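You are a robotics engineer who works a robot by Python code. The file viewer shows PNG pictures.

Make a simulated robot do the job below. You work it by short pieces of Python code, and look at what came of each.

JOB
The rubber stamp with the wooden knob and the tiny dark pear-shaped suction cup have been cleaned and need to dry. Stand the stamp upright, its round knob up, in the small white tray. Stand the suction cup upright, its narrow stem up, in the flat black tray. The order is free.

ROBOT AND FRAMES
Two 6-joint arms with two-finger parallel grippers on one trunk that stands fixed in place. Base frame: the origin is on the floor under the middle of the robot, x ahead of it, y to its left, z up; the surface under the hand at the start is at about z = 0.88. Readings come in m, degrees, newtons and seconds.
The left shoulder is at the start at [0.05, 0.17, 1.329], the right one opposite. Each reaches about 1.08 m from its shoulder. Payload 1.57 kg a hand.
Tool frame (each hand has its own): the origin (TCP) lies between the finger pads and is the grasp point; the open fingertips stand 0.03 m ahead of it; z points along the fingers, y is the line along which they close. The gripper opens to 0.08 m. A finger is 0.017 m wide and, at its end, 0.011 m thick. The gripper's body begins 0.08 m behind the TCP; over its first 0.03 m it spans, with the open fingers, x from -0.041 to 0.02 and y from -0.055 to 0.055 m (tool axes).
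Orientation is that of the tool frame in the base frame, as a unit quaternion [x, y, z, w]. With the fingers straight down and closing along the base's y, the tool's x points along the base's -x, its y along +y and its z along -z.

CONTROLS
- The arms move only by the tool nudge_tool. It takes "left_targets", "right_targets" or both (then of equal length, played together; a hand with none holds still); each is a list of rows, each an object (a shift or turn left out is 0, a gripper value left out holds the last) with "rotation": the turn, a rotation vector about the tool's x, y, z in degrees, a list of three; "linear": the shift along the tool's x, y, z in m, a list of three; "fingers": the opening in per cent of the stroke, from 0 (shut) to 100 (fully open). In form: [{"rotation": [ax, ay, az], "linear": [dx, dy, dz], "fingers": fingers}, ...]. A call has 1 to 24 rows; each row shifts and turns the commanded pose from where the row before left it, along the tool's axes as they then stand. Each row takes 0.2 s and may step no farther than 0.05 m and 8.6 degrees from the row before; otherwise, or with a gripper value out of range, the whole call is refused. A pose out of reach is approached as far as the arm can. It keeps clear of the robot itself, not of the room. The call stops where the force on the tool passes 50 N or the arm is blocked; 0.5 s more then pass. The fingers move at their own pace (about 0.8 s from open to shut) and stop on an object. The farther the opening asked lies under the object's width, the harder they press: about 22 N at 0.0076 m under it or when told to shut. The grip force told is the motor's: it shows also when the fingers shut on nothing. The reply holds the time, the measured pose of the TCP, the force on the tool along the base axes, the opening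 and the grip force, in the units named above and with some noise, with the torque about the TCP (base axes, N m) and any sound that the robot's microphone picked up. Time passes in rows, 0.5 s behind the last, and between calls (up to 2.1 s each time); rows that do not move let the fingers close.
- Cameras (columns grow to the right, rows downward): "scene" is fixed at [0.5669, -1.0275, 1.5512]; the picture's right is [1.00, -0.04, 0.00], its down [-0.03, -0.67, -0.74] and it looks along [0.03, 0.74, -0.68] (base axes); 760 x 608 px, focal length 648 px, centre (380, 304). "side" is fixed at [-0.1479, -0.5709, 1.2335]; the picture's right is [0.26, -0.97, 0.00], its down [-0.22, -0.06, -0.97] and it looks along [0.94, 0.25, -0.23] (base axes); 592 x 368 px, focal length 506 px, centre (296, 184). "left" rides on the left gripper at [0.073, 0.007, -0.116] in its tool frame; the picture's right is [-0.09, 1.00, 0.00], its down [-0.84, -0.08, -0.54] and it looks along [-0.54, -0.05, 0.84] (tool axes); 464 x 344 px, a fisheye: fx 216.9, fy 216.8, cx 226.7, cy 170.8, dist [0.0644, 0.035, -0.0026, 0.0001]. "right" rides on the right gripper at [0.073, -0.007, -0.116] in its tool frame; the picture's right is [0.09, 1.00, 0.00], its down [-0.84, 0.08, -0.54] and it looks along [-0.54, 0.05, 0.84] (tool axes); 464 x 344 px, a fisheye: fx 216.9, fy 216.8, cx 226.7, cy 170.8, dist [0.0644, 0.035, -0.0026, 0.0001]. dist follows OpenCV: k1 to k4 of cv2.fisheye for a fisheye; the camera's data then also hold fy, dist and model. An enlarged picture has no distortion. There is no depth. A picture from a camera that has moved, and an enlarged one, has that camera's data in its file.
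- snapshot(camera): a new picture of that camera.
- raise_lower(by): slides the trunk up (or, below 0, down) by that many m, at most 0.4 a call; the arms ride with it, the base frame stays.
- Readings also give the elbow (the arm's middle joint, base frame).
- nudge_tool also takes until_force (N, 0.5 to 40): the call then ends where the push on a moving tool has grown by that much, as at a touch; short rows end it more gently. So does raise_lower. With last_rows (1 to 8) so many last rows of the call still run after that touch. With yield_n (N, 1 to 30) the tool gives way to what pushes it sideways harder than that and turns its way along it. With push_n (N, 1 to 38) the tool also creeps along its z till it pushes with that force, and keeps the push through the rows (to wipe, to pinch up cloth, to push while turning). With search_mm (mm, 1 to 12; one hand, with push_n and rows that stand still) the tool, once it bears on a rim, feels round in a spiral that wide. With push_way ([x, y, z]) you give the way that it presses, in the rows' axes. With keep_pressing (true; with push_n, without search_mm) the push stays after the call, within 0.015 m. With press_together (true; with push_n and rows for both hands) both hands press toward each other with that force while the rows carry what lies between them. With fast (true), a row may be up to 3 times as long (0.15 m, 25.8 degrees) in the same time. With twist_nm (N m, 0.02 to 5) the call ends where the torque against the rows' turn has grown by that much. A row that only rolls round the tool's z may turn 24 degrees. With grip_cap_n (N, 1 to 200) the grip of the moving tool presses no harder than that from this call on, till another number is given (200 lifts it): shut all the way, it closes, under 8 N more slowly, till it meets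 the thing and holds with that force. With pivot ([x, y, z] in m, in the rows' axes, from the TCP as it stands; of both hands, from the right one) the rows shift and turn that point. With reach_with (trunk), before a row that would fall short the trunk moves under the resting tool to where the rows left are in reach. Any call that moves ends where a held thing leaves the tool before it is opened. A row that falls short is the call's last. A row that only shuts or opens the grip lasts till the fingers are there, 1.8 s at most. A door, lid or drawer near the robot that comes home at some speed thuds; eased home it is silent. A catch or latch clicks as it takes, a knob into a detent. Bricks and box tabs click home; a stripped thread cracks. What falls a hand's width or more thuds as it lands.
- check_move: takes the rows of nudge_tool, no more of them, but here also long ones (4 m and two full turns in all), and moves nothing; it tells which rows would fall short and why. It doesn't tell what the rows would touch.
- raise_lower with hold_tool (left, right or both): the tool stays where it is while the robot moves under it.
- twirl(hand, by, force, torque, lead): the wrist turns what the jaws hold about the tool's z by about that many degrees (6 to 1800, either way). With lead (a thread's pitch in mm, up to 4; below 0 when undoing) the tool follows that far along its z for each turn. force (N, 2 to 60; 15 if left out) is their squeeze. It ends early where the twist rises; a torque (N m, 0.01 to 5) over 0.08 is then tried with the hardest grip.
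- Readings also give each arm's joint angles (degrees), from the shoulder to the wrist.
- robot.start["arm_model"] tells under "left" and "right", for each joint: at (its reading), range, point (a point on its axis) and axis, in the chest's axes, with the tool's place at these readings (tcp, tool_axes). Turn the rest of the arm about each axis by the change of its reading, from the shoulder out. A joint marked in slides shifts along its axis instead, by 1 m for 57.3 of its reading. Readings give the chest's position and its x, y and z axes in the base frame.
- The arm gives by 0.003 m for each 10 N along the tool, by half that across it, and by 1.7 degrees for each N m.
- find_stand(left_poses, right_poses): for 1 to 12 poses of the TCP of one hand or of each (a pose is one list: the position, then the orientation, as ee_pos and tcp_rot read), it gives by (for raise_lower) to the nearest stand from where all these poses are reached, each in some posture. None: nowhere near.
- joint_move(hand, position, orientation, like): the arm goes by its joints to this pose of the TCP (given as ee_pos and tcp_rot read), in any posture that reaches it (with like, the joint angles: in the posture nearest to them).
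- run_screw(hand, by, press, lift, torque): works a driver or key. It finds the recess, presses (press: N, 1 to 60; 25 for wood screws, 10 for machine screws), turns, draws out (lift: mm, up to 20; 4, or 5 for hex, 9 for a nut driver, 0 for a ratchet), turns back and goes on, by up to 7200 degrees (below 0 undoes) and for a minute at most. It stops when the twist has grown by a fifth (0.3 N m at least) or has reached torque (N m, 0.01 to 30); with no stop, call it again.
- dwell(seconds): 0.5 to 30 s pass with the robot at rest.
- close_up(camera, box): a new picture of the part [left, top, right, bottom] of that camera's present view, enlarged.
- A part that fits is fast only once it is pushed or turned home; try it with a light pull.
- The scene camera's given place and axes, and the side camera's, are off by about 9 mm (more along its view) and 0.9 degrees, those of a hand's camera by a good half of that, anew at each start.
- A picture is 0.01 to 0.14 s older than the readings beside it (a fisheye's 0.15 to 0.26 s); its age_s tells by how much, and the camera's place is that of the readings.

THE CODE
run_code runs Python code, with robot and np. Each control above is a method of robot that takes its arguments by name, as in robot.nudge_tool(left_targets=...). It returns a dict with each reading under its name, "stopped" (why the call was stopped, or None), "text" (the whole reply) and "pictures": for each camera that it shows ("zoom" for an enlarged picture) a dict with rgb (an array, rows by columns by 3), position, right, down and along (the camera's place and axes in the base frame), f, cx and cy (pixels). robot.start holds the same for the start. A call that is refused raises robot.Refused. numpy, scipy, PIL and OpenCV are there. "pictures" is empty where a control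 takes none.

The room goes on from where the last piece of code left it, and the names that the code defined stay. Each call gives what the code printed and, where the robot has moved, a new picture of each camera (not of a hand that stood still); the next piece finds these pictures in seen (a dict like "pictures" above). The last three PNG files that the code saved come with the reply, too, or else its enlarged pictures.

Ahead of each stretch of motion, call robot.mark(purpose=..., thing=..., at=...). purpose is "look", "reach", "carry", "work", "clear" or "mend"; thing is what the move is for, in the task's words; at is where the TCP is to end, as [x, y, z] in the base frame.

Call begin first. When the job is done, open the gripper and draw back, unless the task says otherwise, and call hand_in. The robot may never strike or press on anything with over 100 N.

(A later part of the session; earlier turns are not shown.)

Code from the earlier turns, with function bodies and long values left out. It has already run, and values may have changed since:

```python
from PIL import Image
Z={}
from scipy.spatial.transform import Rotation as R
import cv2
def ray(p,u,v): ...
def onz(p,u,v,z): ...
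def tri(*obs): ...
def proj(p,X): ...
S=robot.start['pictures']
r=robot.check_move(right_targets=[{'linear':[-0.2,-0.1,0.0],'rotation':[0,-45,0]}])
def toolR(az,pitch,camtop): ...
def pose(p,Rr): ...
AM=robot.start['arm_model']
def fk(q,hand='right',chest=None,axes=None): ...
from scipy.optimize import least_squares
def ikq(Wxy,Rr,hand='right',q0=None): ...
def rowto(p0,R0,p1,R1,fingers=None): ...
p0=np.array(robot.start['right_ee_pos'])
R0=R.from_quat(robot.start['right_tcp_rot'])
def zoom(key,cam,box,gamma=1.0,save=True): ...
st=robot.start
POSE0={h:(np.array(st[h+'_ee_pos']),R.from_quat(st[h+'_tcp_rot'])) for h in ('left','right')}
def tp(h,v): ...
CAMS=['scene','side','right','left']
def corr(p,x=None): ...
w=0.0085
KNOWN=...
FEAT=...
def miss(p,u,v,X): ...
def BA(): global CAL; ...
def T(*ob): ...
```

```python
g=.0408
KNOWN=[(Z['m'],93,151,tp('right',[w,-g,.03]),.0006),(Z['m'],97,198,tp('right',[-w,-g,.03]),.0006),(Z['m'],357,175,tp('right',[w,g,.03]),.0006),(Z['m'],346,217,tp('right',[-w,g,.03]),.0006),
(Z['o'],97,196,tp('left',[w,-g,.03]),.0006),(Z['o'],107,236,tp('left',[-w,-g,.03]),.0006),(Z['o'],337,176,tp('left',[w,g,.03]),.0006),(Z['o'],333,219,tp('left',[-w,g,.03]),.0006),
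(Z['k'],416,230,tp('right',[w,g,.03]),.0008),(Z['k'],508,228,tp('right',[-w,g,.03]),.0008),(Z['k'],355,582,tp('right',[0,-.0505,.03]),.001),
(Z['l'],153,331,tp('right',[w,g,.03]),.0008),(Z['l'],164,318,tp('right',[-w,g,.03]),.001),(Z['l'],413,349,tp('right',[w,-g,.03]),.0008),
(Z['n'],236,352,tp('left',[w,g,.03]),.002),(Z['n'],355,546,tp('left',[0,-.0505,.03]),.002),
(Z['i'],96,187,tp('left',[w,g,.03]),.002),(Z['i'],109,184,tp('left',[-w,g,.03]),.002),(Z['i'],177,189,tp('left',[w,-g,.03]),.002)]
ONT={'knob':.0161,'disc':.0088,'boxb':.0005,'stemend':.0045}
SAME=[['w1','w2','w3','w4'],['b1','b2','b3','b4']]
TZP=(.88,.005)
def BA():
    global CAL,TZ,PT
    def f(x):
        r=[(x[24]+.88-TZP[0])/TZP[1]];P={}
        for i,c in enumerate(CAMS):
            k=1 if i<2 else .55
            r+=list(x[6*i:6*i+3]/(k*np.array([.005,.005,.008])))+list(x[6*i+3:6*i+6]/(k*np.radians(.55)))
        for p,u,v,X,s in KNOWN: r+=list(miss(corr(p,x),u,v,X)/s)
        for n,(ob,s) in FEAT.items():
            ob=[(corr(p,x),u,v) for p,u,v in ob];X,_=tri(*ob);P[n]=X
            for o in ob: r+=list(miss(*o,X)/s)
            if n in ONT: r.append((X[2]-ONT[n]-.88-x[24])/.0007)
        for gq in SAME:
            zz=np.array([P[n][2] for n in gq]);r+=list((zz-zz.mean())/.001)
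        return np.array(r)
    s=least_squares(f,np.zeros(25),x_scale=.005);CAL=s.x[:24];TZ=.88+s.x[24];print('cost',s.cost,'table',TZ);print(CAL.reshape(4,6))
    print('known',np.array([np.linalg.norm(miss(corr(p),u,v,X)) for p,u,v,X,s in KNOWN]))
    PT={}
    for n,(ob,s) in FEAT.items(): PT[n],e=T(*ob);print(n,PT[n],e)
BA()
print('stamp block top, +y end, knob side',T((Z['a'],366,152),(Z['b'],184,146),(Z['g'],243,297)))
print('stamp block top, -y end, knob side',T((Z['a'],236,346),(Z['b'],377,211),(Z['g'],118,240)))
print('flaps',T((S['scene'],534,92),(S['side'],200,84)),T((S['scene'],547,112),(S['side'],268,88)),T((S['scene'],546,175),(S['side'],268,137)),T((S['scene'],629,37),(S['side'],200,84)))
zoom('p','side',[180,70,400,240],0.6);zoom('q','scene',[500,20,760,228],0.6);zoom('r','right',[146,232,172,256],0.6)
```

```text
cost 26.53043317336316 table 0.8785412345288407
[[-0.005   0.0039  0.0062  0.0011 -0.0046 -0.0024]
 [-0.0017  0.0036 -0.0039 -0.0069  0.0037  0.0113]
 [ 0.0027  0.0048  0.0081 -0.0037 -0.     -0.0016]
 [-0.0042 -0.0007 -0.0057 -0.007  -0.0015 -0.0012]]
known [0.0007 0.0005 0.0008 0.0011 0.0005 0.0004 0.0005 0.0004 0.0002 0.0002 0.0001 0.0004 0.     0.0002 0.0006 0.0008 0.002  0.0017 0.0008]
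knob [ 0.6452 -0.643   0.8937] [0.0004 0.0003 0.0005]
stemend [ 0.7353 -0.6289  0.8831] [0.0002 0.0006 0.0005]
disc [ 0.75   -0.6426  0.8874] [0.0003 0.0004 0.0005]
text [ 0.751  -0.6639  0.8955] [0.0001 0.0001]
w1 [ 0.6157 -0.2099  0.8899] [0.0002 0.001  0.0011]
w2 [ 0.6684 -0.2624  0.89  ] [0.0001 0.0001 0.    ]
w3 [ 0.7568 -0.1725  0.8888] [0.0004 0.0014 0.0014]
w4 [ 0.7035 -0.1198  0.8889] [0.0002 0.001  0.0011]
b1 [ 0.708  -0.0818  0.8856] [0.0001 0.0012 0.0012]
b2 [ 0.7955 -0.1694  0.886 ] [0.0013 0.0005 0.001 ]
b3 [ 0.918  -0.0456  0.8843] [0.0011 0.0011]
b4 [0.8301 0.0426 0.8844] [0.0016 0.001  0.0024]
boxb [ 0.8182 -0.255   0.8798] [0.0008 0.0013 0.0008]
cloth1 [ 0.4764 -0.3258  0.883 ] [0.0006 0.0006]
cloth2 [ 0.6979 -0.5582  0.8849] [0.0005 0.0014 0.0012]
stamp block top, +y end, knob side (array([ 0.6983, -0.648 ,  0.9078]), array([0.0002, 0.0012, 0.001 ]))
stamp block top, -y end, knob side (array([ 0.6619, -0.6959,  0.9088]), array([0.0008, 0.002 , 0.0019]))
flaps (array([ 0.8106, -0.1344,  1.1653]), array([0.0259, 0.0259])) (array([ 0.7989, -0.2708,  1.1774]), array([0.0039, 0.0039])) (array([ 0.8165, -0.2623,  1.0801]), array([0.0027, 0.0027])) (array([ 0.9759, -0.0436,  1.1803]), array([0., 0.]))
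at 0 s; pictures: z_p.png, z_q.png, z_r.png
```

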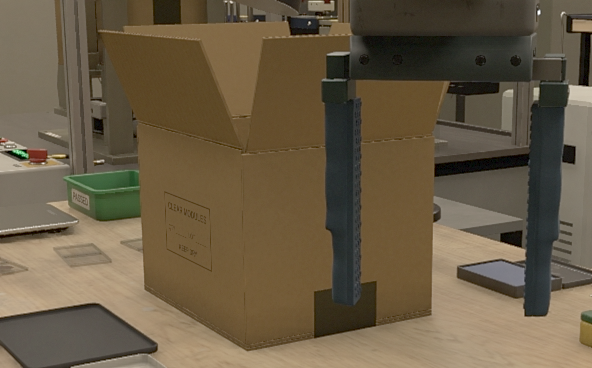

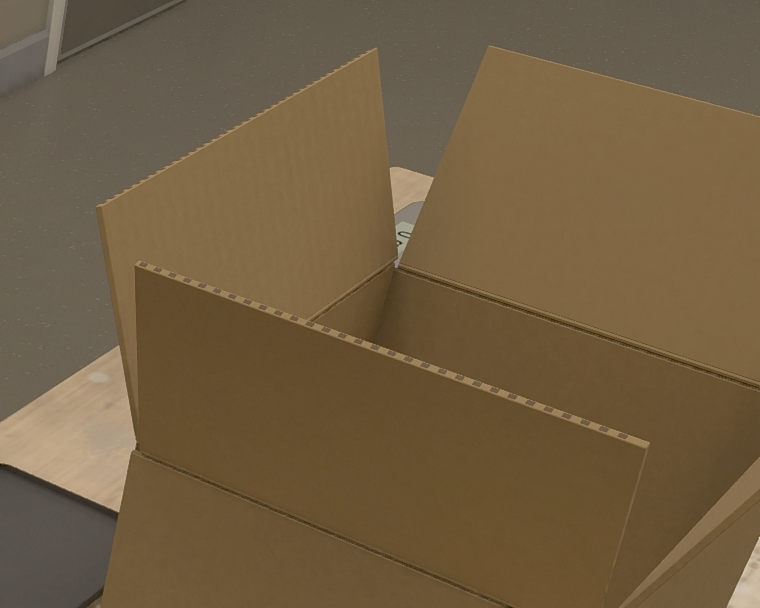

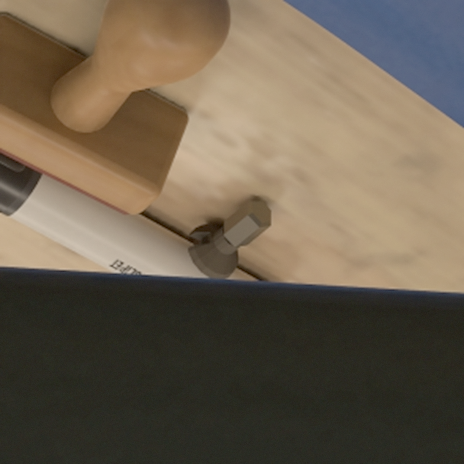

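```python
E=[onz(corr(Z['o']),u,v,TZ) for u,v in ((0,50),(130,148),(255,243),(370,330))]
E2=[onz(corr(Z['o']),u,v,TZ) for u,v in ((0,32),(130,131),(255,226),(370,313))]
print(np.array(E),np.array(E2))
for EE in (E,E2):
    d=(EE[-1]-EE[0])[:2];d/=np.linalg.norm(d);n=np.array([-d[1],d[0]])
    print('clear finger',(np.array([.803,.1687-.056])-EE[0][:2])@n,'body',(np.array([.8353,.1687-.055])-EE[0][:2])@n)
print('teal base',onz(corr(S['side']),568,302,TZ),'rim',T((S['side'],573,237),(S['scene'],432,597)))
print('flap',T((Z['q'],98,207),(Z['p'],203,43)),T((Z['q'],136,264),(Z['p'],263,38)))
print('stem end',T((Z['c'],240,222),(Z['f'],158,283),(Z['r'],259,213)),'hex top front',T((Z['c'],250,178),(Z['f'],153,245),(Z['r'],250,216)),'hex top back',T((Z['c'],355,236),(Z['f'],219,208),(Z['r'],225,235)))
CUR={'p':np.array(st['right_ee_pos']),'R':R.from_quat(st['right_tcp_rot']),'q':np.array(st['right_joint angles']),'f':100}
L=0.22
def Wof(p,Rr): return p-L*Rr.apply([0,0,1])
def plan(W1xy,R1,f1=None,n=None,via=None,lin=.04,ang=7.,jointspace=False):
    p0,R0=CUR['p'],CUR['R'];W0=Wof(p0,R0);rv=(R0.inv()*R1).as_rotvec()
    def at(s):
        xy=W0[:2]*(1-s)+np.array(W1xy)*s if via is None else W0[:2]*(1-s)**2+2*s*(1-s)*np.array(via)+np.array(W1xy)*s*s
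        Rr=R0*R.from_rotvec(rv*s) if not jointspace else jointspace(s)
        return np.r_[xy,W0[2]]+L*Rr.apply([0,0,1]),Rr
    for N in ([n] if n else range(1,60)):
        t=np.arange(N+1)/N;s=t if N<4 else t-0.55*np.sin(2*np.pi*t)/(2*np.pi)
        P=[at(a) for a in s]
        rows=[rowto(*P[i],*P[i+1],None if f1 is None else f1) for i in range(N)]
        if max(np.linalg.norm(r['linear']) for r in rows)<=lin and max(np.linalg.norm(r['rotation']) for r in rows)<=ang: break
    return rows,P
def upd(r):
    global LAST
    LAST=r
    CUR['p']=np.array(r['right_ee_pos']);CUR['R']=R.from_quat(r['right_tcp_rot']);CUR['q']=np.array(r['right_joint angles'])
    z=CUR['R'].apply([0,0,1]);y=CUR['R'].apply([0,1,0])
    print('stopped',r['stopped'],'| t',r['t'],'tcp',CUR['p'],'tip',CUR['p']+.03*z,'az %.1f pitch %.1f roll %.1f'%(np.degrees(np.arctan2(z[1],z[0])),np.degrees(-np.arcsin(z[2])),np.degrees(np.arcsin(y[2]))),'F',r['right_contact_force'],'w',r['right_gripper_width'],r['right_finger_force'],'q',CUR['q'],'chest',r['chest position'],'left',r['left_ee_pos'],r['left_contact_force'])
    for l in r['text'].split('\n'):
        if 'sound' in l or 'heard' in l: print(l)
    return r
Rg=toolR(-43,45,False)
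u=np.array([np.cos(np.radians(-43)),np.sin(np.radians(-43)),0])
tipg=np.r_[(PT['stemend']+0.008*u)[:2],TZ+.007]
Wg=tipg-0.25*Rg.apply([0,0,1]);print(tipg,Wg)
rows,P=plan(Wg[:2],Rg,35);print(len(rows),robot.check_move(right_targets=rows)['text'])
```

```text
[[0.7643 0.0268 0.8785]
 [0.8398 0.1016 0.8785]
 [0.9316 0.1918 0.8785]
 [1.0385 0.2972 0.8785]] [[0.7535 0.0304 0.8785]
 [0.827  0.104  0.8785]
 [0.9152 0.1924 0.8785]
 [1.0173 0.2953 0.8785]]
clear finger 0.033987892692435163 body 0.012018842511106092
clear finger 0.022999993132797422 body 0.0008198733941314287
teal base [ 0.6149 -0.787   0.8785] rim (array([ 0.6156, -0.7839,  0.9796]), array([0.0009, 0.0009]))
flap (array([ 0.7912, -0.2275,  1.1793]), array([0.002, 0.002])) (array([ 0.7947, -0.2838,  1.1818]), array([0.0001, 0.0001]))
stem end (array([ 0.7357, -0.6289,  0.8836]), array([0.0005, 0.0006, 0.0007])) hex top front (array([ 0.7347, -0.6288,  0.888 ]), array([0.0015, 0.0012, 0.0024])) hex top back (array([ 0.7423, -0.6362,  0.8899]), array([0.0016, 0.0013, 0.0027]))
[ 0.7412 -0.6344  0.8855] [ 0.6119 -0.5138  1.0623]
16 every row is in reach
at 0 s; pictures: scene, side
```

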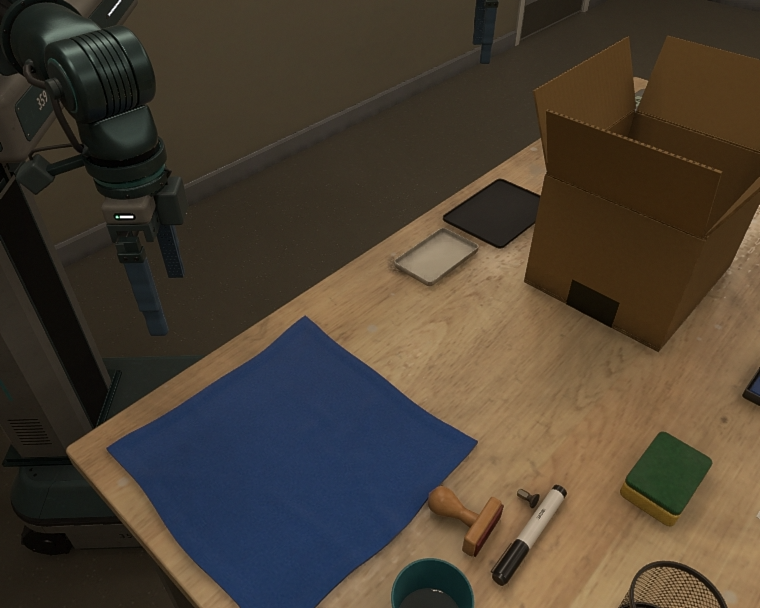

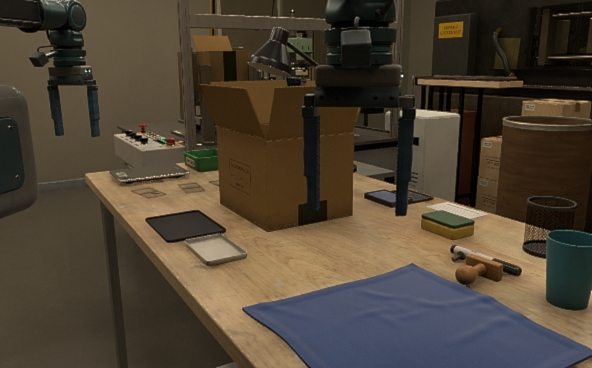

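```python
for az in (20,30,40,50):
    Rp=toolR(az,33,True);tipp=np.array([.805,-.066,.895]);Wp=tipp-.25*Rp.apply([0,0,1])
    qp=ikq(Wp[:2],Rp,q0=[0,0,6,6,40,-50,-140]);print(az,Wp,qp)
assert abs(qp[6])<165
robot.mark(purpose='reach',thing='suction cup',at=[float(a) for a in tipg-0.03*Rg.apply([0,0,1])])
lrows=[{'linear':[0.07/len(rows),0,0]} for _ in rows]
r=upd(robot.nudge_tool(right_targets=rows,left_targets=lrows))
tipz=(CUR['p']+CUR['R'].apply([0,0,.03]))[2]
if r['stopped'] is None and np.linalg.norm(Wof(CUR['p'],CUR['R'])[:2]-Wg[:2])<.01:
    r=upd(robot.raise_lower(by=float(tipg[2]+0.035-tipz)))
```

```text
20 [ 0.608  -0.1377  1.0312] [  -3.3118    0.01      4.5554    4.5554   23.8305  -36.5397 -208.8064]
30 [ 0.6234 -0.1708  1.0312] [   0.0832    0.01      4.9709    4.9709   37.6464  -43.4611 -226.75  ]
40 [ 0.6444 -0.2008  1.0312] [   2.9635    0.01      5.594     5.594    46.3705  -52.1274 -239.6704]
50 [ 0.6702 -0.2266  1.0312] [   5.2157    0.01      6.3853    6.3853   51.6572  -61.4021 -249.2706]
Traceback (most recent call last):
  File "code12", line 5, in <module>
    assert abs(qp[6])<165
           ^^^^^^^^^^^^^^
AssertionError
at 0 s; pictures: none, as the robot has not moved
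```

```python
robot.mark(purpose='reach',thing='suction cup',at=[float(a) for a in tipg-0.03*Rg.apply([0,0,1])])
lrows=[{'linear':[0.07/len(rows),0,0]} for _ in rows]
r=upd(robot.nudge_tool(right_targets=rows,left_targets=lrows))
tipz=(CUR['p']+CUR['R'].apply([0,0,.03]))[2]
if r['stopped'] is None and np.linalg.norm(Wof(CUR['p'],CUR['R'])[:2]-Wg[:2])<.01:
    r=upd(robot.raise_lower(by=float(tipg[2]+0.030-tipz)))
```

```text
stopped None | t 3.7 tcp [ 0.7251 -0.6192  1.1717] tip [ 0.7407 -0.6336  1.1505] az -42.7 pitch 45.0 roll 0.1 F [0.7, 0.5, -0.1] w 0.0276 0.0 q [ 31.5   0.    7.3   7.3 -11.1 -46.   15.9] chest [0.0018, -0.0009, 1.3283] left [0.7232, 0.1698, 1.108] [0.1, 0.7, 0.6]
stopped None | t 6.7 tcp [ 0.725  -0.6178  0.9359] tip [ 0.7406 -0.6322  0.9147] az -42.7 pitch 45.0 roll 0.1 F [0.3, -0.4, -0.1] w 0.0276 0.1 q [ 31.5   0.    7.3   7.3 -11.1 -46.   16. ] chest [0.001, -0.0009, 1.0937] left [0.7248, 0.17, 0.872] [0.2, -1.1, 0.4]
at 7 s; pictures: scene, right, left, side
```

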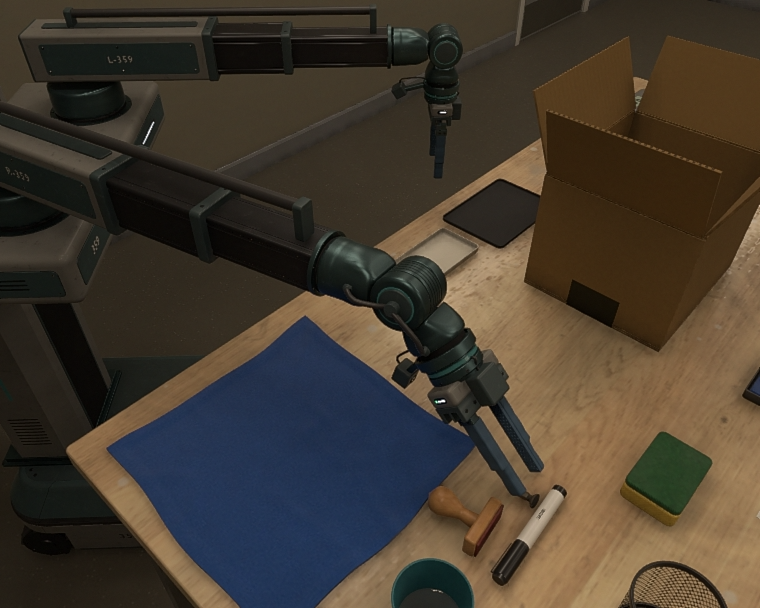

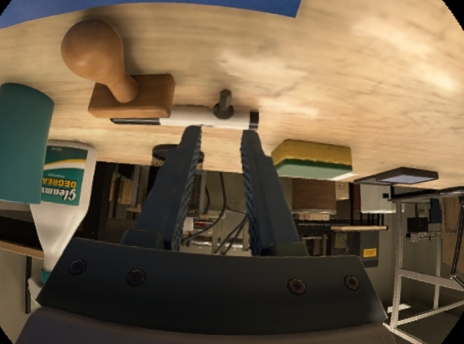

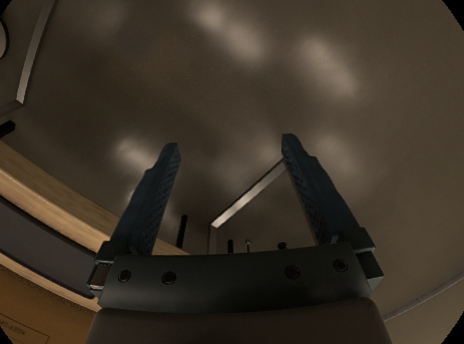

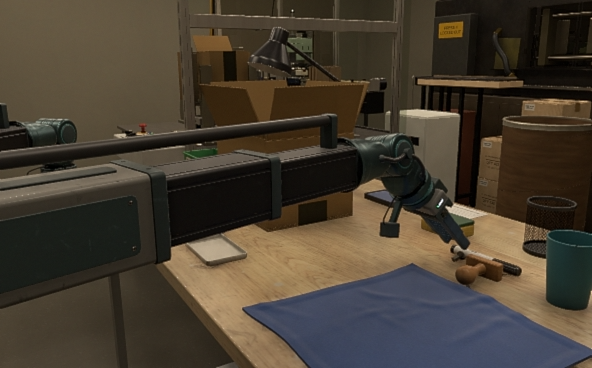

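```python
zoom('s1','scene',[490,450,570,514],0.6);zoom('s2','side',[432,226,492,264],0.6);zoom('s3','right',[185,78,261,154],0.6)
print({a:b for a,b in Z['s3'].items() if a!='rgb'})
r=robot.snapshot(camera='right');print(r.keys());print(r['text'])
```

```text
{'position': array([ 0.6235, -0.5341,  0.9674]), 'right': array([ 0.6288,  0.7749, -0.0651]), 'down': array([ 0.2049, -0.0844,  0.9751]), 'along': array([ 0.7501, -0.6265, -0.2119]), 'f': 1231.0, 'cx': 254.3, 'cy': 559.4, 'age_s': 0.184, 'cam': 'right'}
dict_keys(['stopped', 'text', 'taken', 'pictures'])
taken
at 7 s; pictures: z_s1.png, z_s2.png, z_s3.png
```

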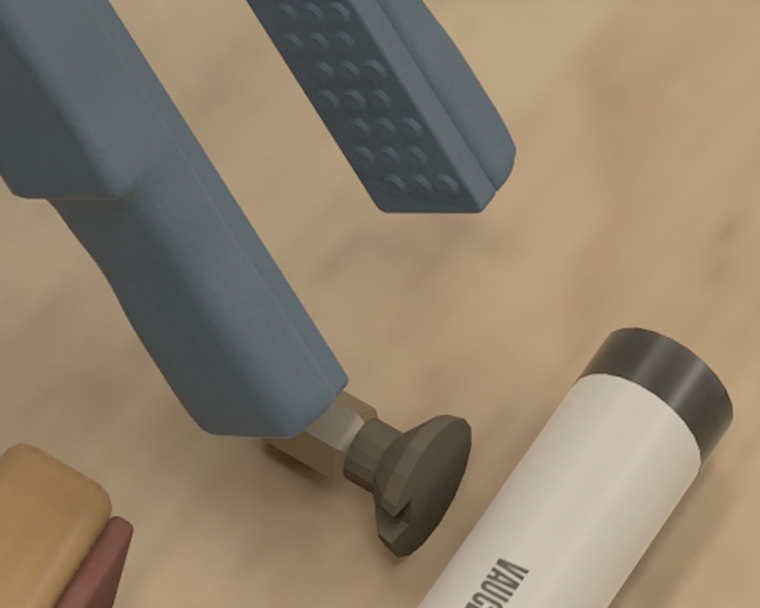

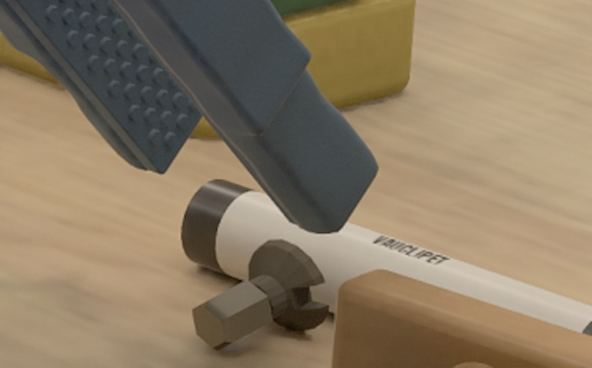

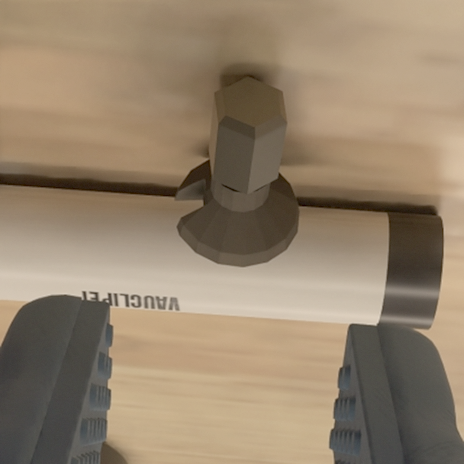

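```python
def tc(v): return CUR['p']+CUR['R'].apply(v)
g1=.0138+.0008
KNOWN+= [(Z['s1'],383,212,tc([w,g1,.03]),.0008),(Z['s1'],483,212,tc([-w,g1,.03]),.0008),(Z['s2'],163,173,tc([w,g1,.03]),.0008),(Z['s2'],201,116,tc([-w,g1,.03]),.0008),(Z['s3'],109,302,tc([w,-g1,.03]),.0006),(Z['s3'],349,324,tc([w,g1,.03]),.0006)]
FEAT['stemend']=([(Z['c'],240,222),(Z['f'],158,283),(Z['r'],259,213),(Z['s3'],250,101)],.0006)
FEAT['disc']=([(Z['c'],437,328),(Z['f'],283,214),(Z['g'],281,333),(Z['s3'],238,212)],.0007)
FEAT['fc']=([(Z['s1'],383,212),(Z['s2'],163,173),(Z['s3'],349,324)],.0005)
BA()
print('finger corner by reading',tc([w,g1,.03]),tc([-w,g1,.03]),'upper by pics',T((Z['s1'],483,212),(Z['s2'],201,116)))
def cup_model(E0,az,tilt,roll=0):
    a=np.array([np.cos(np.radians(az))*np.cos(np.radians(tilt)),np.sin(np.radians(az))*np.cos(np.radians(tilt)),np.sin(np.radians(tilt))])
    return cup_rings(E0,a,roll)
def cup_rings(E0,a,roll=0,l=None):
    if l is None: l=np.cross([0,0,1],a)
    l=l-a*(l@a);l=l/np.linalg.norm(l);n=np.cross(a,l)
    def ring(s,r,N,ph=0): t=np.radians(ph)+np.arange(N+1)*2*np.pi/N;return E0+s*a+r*(np.outer(np.cos(t),n)+np.outer(np.sin(t),l))
    return [ring(0,.0046,6,roll),ring(.0115,.0046,6,roll),ring(.0155,.0037,24),ring(.0195,.009,32),ring(.0215,.009,32)]
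def overlay(key,curves,name=None,gamma=.6,scale=1):
    p=corr(Z[key]);im=(255*(p['rgb']/255.)**gamma).astype(np.uint8).copy()
    for c in curves:
        pts=np.array([proj(p,X) for X in c]);cv2.polylines(im,[np.round(pts*16).astype(np.int32)],False,(0,255,0),1,cv2.LINE_AA,4)
    Image.fromarray(im).save(name or f'o_{key}.png')
d=PT['disc']-PT['stemend'];az=np.degrees(np.arctan2(d[1],d[0]));ti=np.degrees(np.arcsin(d[2]/np.linalg.norm(d)));print(az,ti,np.linalg.norm(d))
for k in ('c','f','s3'): overlay(k,cup_model(PT['stemend'],az,ti))
```

```text
cost 53.254904524920356 table 0.8793463266994147
[[-0.0078  0.0032  0.0084  0.0009 -0.0018 -0.0043]
 [-0.0015  0.0045 -0.0032 -0.0053  0.0032  0.01  ]
 [ 0.0035  0.0042  0.0083 -0.0038 -0.0004 -0.0018]
 [-0.004  -0.0007 -0.0058 -0.0067 -0.0023 -0.0016]]
known [0.0004 0.0011 0.0008 0.0018 0.0005 0.0004 0.0005 0.0004 0.0003 0.0002 0.0004 0.0004 0.     0.0001 0.0009 0.0013 0.0021 0.002  0.0007 0.0004 0.0006
 0.0011 0.0025 0.0019 0.0021]
knob [ 0.6444 -0.6422  0.8945] [0.0007 0.0008 0.0011]
stemend [ 0.7349 -0.628   0.884 ] [0.0001 0.0006 0.0005 0.001 ]
disc [ 0.7493 -0.6417  0.888 ] [0.0001 0.0005 0.0002 0.0006]
text [ 0.7501 -0.6632  0.897 ] [0. 0.]
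w1 [ 0.6156 -0.21    0.8904] [0.0002 0.001  0.0011]
w2 [ 0.6682 -0.2624  0.8907] [0.0001 0.0001 0.0001]
w3 [ 0.7566 -0.1724  0.8895] [0.0004 0.0015 0.0014]
w4 [ 0.7034 -0.1198  0.8894] [0.0001 0.001  0.0011]
b1 [ 0.7079 -0.0819  0.8861] [0.     0.0011 0.0011]
b2 [ 0.7952 -0.1693  0.8867] [0.0013 0.0006 0.001 ]
b3 [ 0.9177 -0.0456  0.8851] [0.0012 0.0012]
b4 [0.8299 0.0426 0.885 ] [0.0017 0.001  0.0025]
boxb [ 0.8179 -0.2548  0.8807] [0.0008 0.0014 0.001 ]
cloth1 [ 0.4766 -0.3258  0.8834] [0.0005 0.0005]
cloth2 [ 0.6971 -0.5576  0.8857] [0.0006 0.0014 0.0009]
fc [ 0.7457 -0.6185  0.91  ] [0.0002 0.0005 0.0004]
finger corner by reading [ 0.7461 -0.6174  0.9087] [ 0.7549 -0.6256  0.9207] upper by pics (array([ 0.755 , -0.6246,  0.9183]), array([0.0001, 0.0001]))
-43.56955599604077 11.393439778515447 0.02025742233808078
at 7 s; pictures: o_c.png, o_f.png, o_s3.png
```

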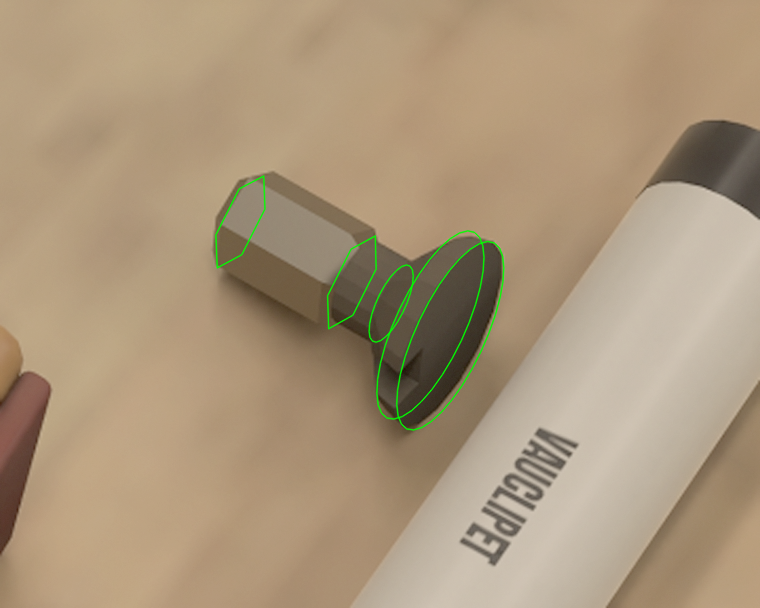

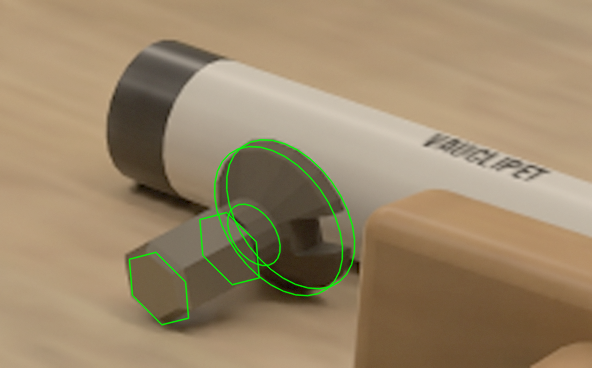

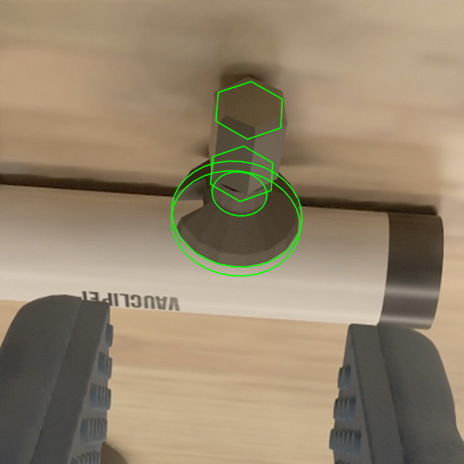

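```python
P1=(CUR['p'].copy(),CUR['R'])
def t1(v): return P1[0]+P1[1].apply(v)
def mk(w,b,zt=.03):
    g=.04+b;g1=.0138+b
    return [(Z['m'],93,151,tp('right',[w,-g,zt]),.0006),(Z['m'],97,198,tp('right',[-w,-g,zt]),.0006),(Z['m'],357,175,tp('right',[w,g,zt]),.0006),(Z['m'],346,217,tp('right',[-w,g,zt]),.0006),
(Z['o'],97,196,tp('left',[w,-g,zt]),.0006),(Z['o'],107,236,tp('left',[-w,-g,zt]),.0006),(Z['o'],337,176,tp('left',[w,g,zt]),.0006),(Z['o'],333,219,tp('left',[-w,g,zt]),.0006),
(Z['k'],416,230,tp('right',[w,g,zt]),.0008),(Z['k'],508,228,tp('right',[-w,g,zt]),.0008),(Z['k'],355,582,tp('right',[0,-.0505,zt]),.001),
(Z['l'],153,331,tp('right',[w,g,zt]),.0008),(Z['l'],164,318,tp('right',[-w,g,zt]),.001),(Z['l'],413,349,tp('right',[w,-g,zt]),.0008),
(Z['n'],236,352,tp('left',[w,g,zt]),.002),(Z['n'],355,546,tp('left',[0,-.0505,zt]),.002),
(Z['i'],96,187,tp('left',[w,g,zt]),.002),(Z['i'],109,184,tp('left',[-w,g,zt]),.002),(Z['i'],177,189,tp('left',[w,-g,zt]),.002),
(Z['s1'],383,212,t1([w,g1,zt]),.0008),(Z['s1'],483,212,t1([-w,g1,zt]),.0008),(Z['s2'],163,173,t1([w,g1,zt]),.0008),(Z['s2'],201,116,t1([-w,g1,zt]),.0008),(Z['s3'],109,302,t1([w,-g1,zt]),.0006),(Z['s3'],349,324,t1([w,g1,zt]),.0006)]
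import io,contextlib
for ww,b in ((.007,0),(.007,.0004),(.007,.0008),(.007,.0012)):
    KNOWN=mk(ww,b);f=io.StringIO()
    with contextlib.redirect_stdout(f): BA()
    print(ww,b,[l for l in f.getvalue().split('\n') if l.startswith(('cost','stemend','disc','fc'))],CAL[12:18],t1([ww,.0138+b,.03]))
```

```text
0.007 0 ['cost 49.33842741939169 table 0.8795564166945523', 'stemend [ 0.7349 -0.6285  0.8844] [0.0003 0.0004 0.0004 0.0006]', 'disc [ 0.7492 -0.6421  0.8884] [0.0002 0.0003 0.0002 0.0004]', 'fc [ 0.7455 -0.619   0.9103] [0.0002 0.0005 0.0004]'] [ 0.0039  0.0036  0.0116 -0.0065 -0.0037 -0.0027] [ 0.7464 -0.6187  0.9098]
0.007 0.0004 ['cost 47.57714156739016 table 0.8795878870456864', 'stemend [ 0.7349 -0.6283  0.8844] [0.0002 0.0004 0.0004 0.0007]', 'disc [ 0.7493 -0.6419  0.8884] [0.0002 0.0004 0.0002 0.0004]', 'fc [ 0.7456 -0.6188  0.9103] [0.0002 0.0005 0.0004]'] [ 0.0038  0.0041  0.0103 -0.0053 -0.0025 -0.0024] [ 0.7466 -0.6184  0.9098]
0.007 0.0008 ['cost 48.119167698055904 table 0.8796196023439276', 'stemend [ 0.7349 -0.6281  0.8844] [0.0001 0.0005 0.0004 0.0008]', 'disc [ 0.7493 -0.6418  0.8884] [0.0001 0.0004 0.0002 0.0005]', 'fc [ 0.7457 -0.6186  0.9103] [0.0002 0.0005 0.0005]'] [ 0.0036  0.0045  0.0091 -0.0041 -0.0014 -0.0021] [ 0.7469 -0.6181  0.9098]
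0.007 0.0012 ['cost 50.966379032569264 table 0.8796515598103753', 'stemend [ 0.7349 -0.6279  0.8843] [0.0001 0.0005 0.0005 0.0009]', 'disc [ 0.7493 -0.6416  0.8883] [0.     0.0004 0.0002 0.0005]', 'fc [ 0.7457 -0.6185  0.9104] [0.0002 0.0005 0.0005]'] [ 0.0035  0.0049  0.0078 -0.0028 -0.0002 -0.0018] [ 0.7472 -0.6178  0.9098]
at 7 s; pictures: none, as the robot has not moved
```

```python
KNOWN=mk(.007,.0005)
with contextlib.redirect_stdout(io.StringIO()): BA()
r=upd(robot.raise_lower(by=-0.0288,until_force=4))
zoom('t1','scene',[495,470,560,522],0.6);zoom('t2','side',[436,238,486,270],0.6);zoom('t3','right',[190,100,254,164],0.6)
```

```text
stopped None | t 8.9 tcp [ 0.7246 -0.6193  0.909 ] tip [ 0.7402 -0.6337  0.8878] az -42.7 pitch 45.0 roll 0.1 F [0.6, -0.1, -0.3] w 0.0276 0.0 q [ 31.5   0.    7.3   7.3 -11.1 -46.   15.9] chest [0.0017, 0.0007, 1.0663] left [0.7231, 0.1693, 0.8431] [-0.2, 0.8, 0.0]
at 9 s; pictures: scene, right, left, side, z_t1.png, z_t2.png, z_t3.png
```

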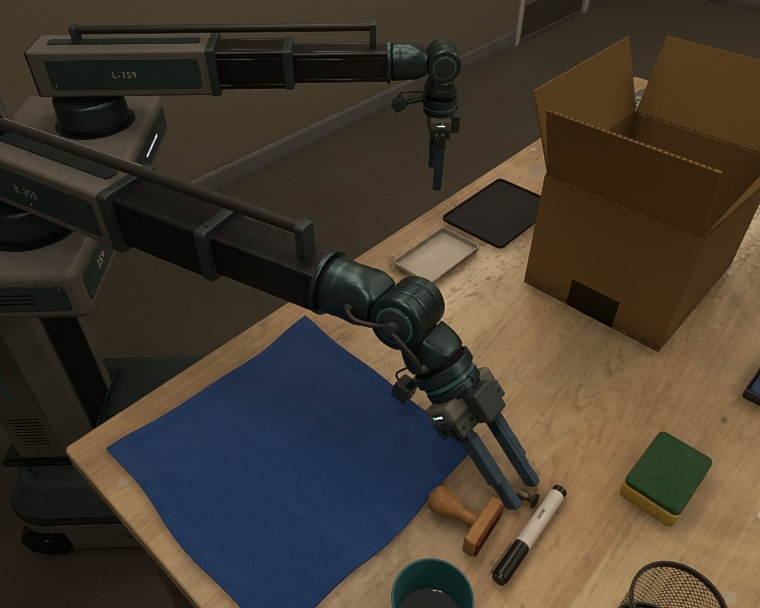

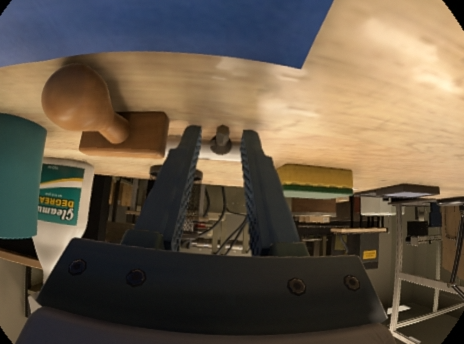

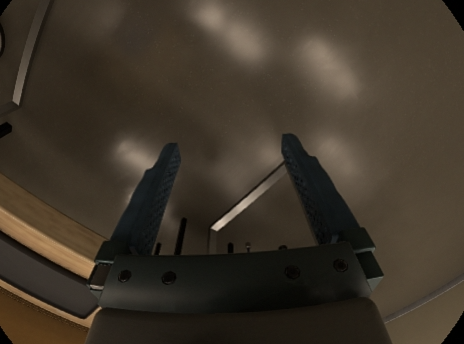

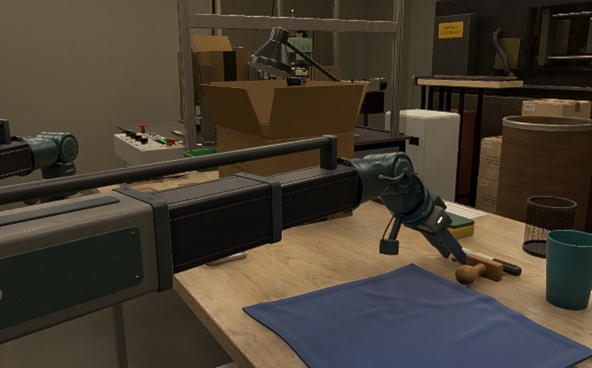

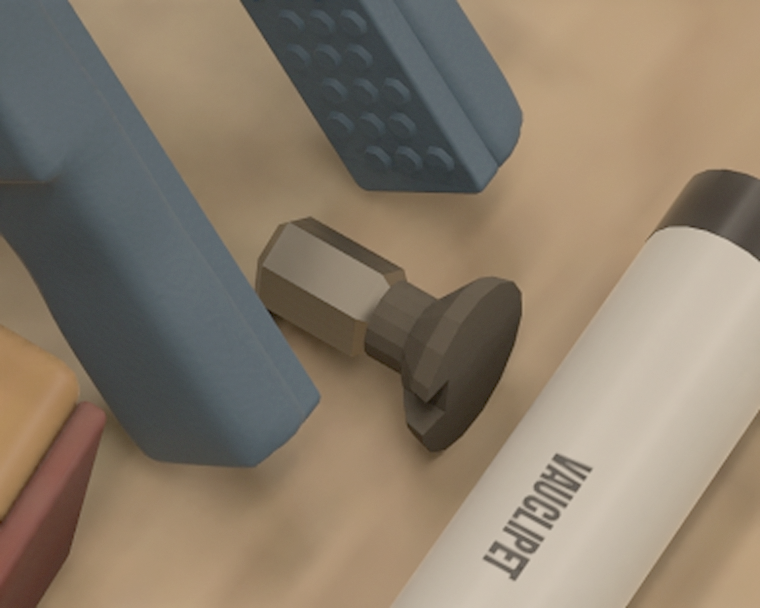

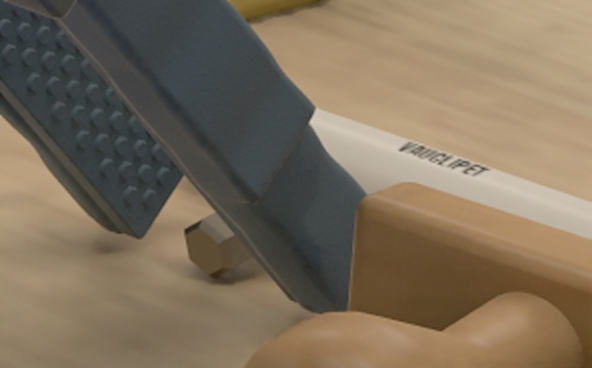

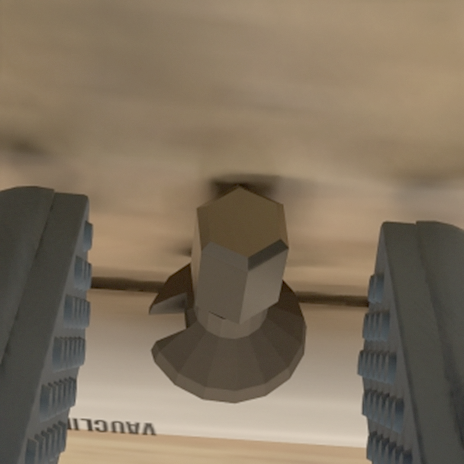

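```python
lo,e=T((Z['t1'],362,189),(Z['t2'],138,238));hi,e2=T((Z['t1'],481,192),(Z['t2'],184,171));E0,e3=T((Z['t1'],281,264),(Z['t2'],206,250))
print(lo,e,hi,e2,E0,e3)
u=np.array([np.cos(np.radians(-43.3)),np.sin(np.radians(-43.3)),0]);l=np.cross([0,0,1],u)
for X in (lo,hi,(lo+hi)/2,PT['disc']): print((X-E0)@u,(X-E0)@l,(X-E0)[2],X[2]-TZ)
```

```text
[ 0.7454 -0.6184  0.8815] [0.0003 0.0003] [ 0.7544 -0.6249  0.8901] [0.0001 0.0001] [ 0.735  -0.6281  0.8845] [0.0003 0.0003]
0.0009584205279943679 0.014215963152361222 -0.0029657484773958354 0.001907095082417487
0.011914335605471716 0.015659735383005236 0.005675180887847353 0.010548024447660675
0.0064363780667330015 0.014937849267683191 0.0013547162052257589 0.006227559765039081
0.019841703567493492 -0.00022054291317864322 0.0038845477892260893 0.008757391349039412
at 9 s; pictures: none, as the robot has not moved
```

```python
sh=CUR['R'].inv().apply(0.002*u-0.0003*l)
r=upd(robot.nudge_tool(right_targets=[{'linear':[float(a) for a in sh]},{'fingers':0},{}],grip_cap_n=14))
zoom('u1','scene',[495,470,560,522],0.6);zoom('u3','right',[190,100,254,164],0.6)
```

```text
stopped None | t 11.1 tcp [ 0.7261 -0.619   0.9073] tip [ 0.7416 -0.6334  0.886 ] az -43.0 pitch 45.1 roll -0.0 F [0.5, -0.2, -0.5] w 0.009 15.2 q [ 31.6   0.    7.4   7.4 -11.1 -46.1  15.8] chest [0.0016, 0.0007, 1.0664] left [0.7231, 0.1694, 0.8432] [-0.3, 0.6, 0.4]
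at 11 s; pictures: scene, right, side, z_u1.png, z_u3.png
```

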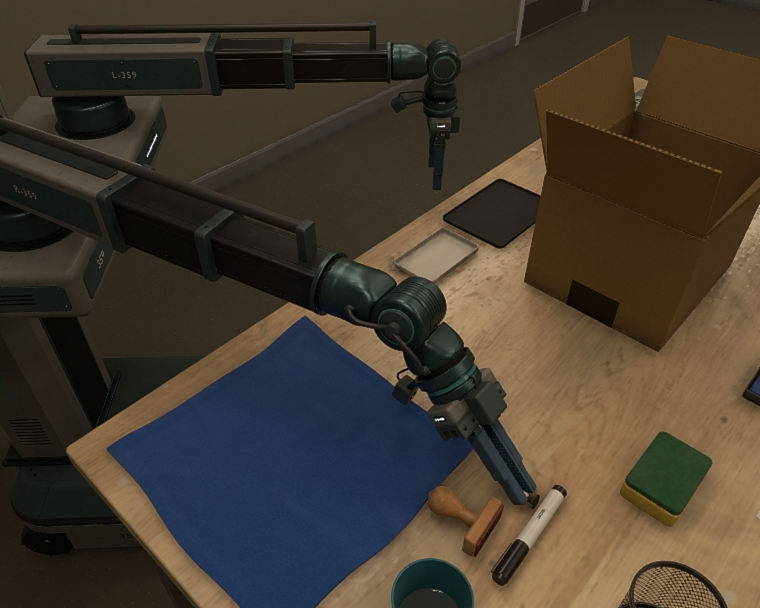

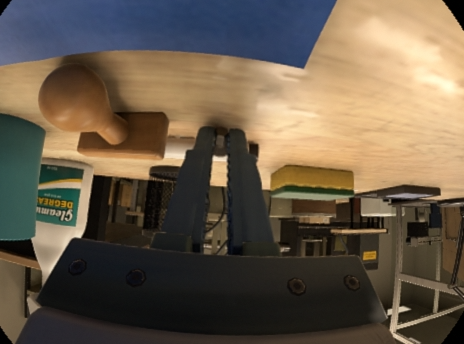

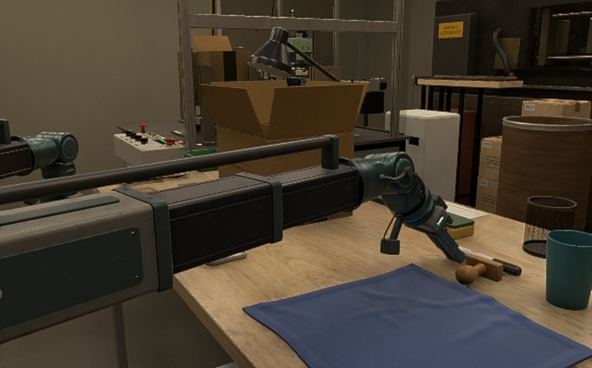

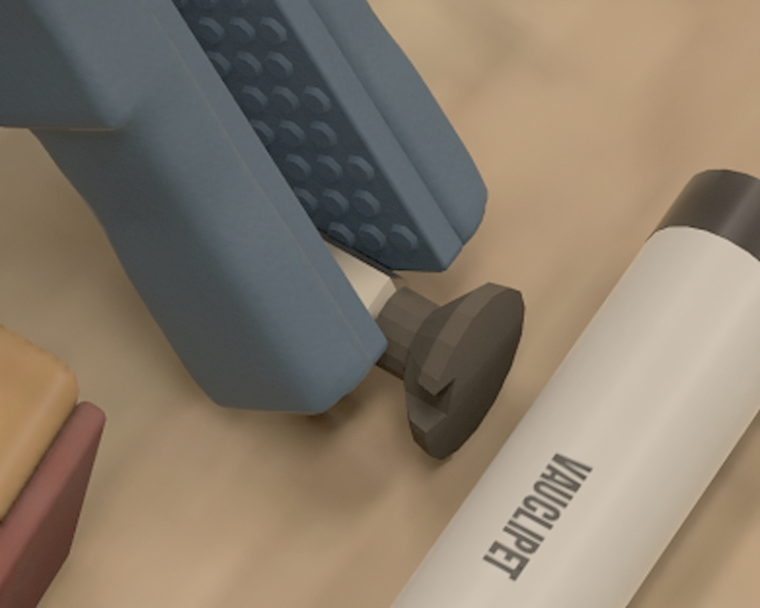

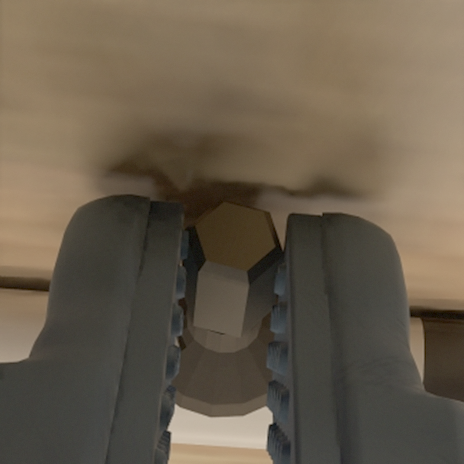

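```python
BT=np.mean([PT[k] for k in ('b1','b2','b3','b4')],0);WT=np.mean([PT[k] for k in ('w1','w2','w3','w4')],0);print(BT,WT)
Rp=toolR(28,33,True)
robot.mark(purpose='carry',thing='suction cup',at=[float(a) for a in np.r_[BT[:2],.896]-0.03*Rp.apply([0,0,1])])
r=upd(robot.raise_lower(by=0.04))
def zat(key,cam,X,hw,gamma=.6):
    if cam in ('scene','side'): p=corr(S[cam])
    else:
        p=robot.snapshot(camera=cam)['pictures'][cam];p['cam']=cam;p=corr(p)
    c=proj(p,X);H,Wd=p['rgb'].shape[:2];hh=hw*(H/Wd if cam in ('scene','side') else 1)
    return zoom(key,cam,[c[0]-hw,c[1]-hh,c[0]+hw,c[1]+hh],gamma)
X=tc([0,0,.032])
zat('v1','scene',X,25);zat('v2','side',X,20);zoom('v3','right',[190,100,254,164],0.6)
```

```text
[ 0.8131 -0.0637  0.8857] [ 0.6864 -0.1913  0.89  ]
stopped None | t 12.2 tcp [ 0.7258 -0.6197  0.9484] tip [ 0.7414 -0.6341  0.9272] az -42.7 pitch 45.0 roll 0.0 F [0.3, 0.1, 1.0] w 0.009 15.4 q [ 31.5   0.    7.3   7.3 -11.1 -46.1  15.8] chest [0.0014, -0.0016, 1.105] left [0.7231, 0.1714, 0.8832] [-0.9, 0.2, 0.4]
at 12 s; pictures: scene, right, left, side, z_v1.png, z_v2.png, z_v3.png
```

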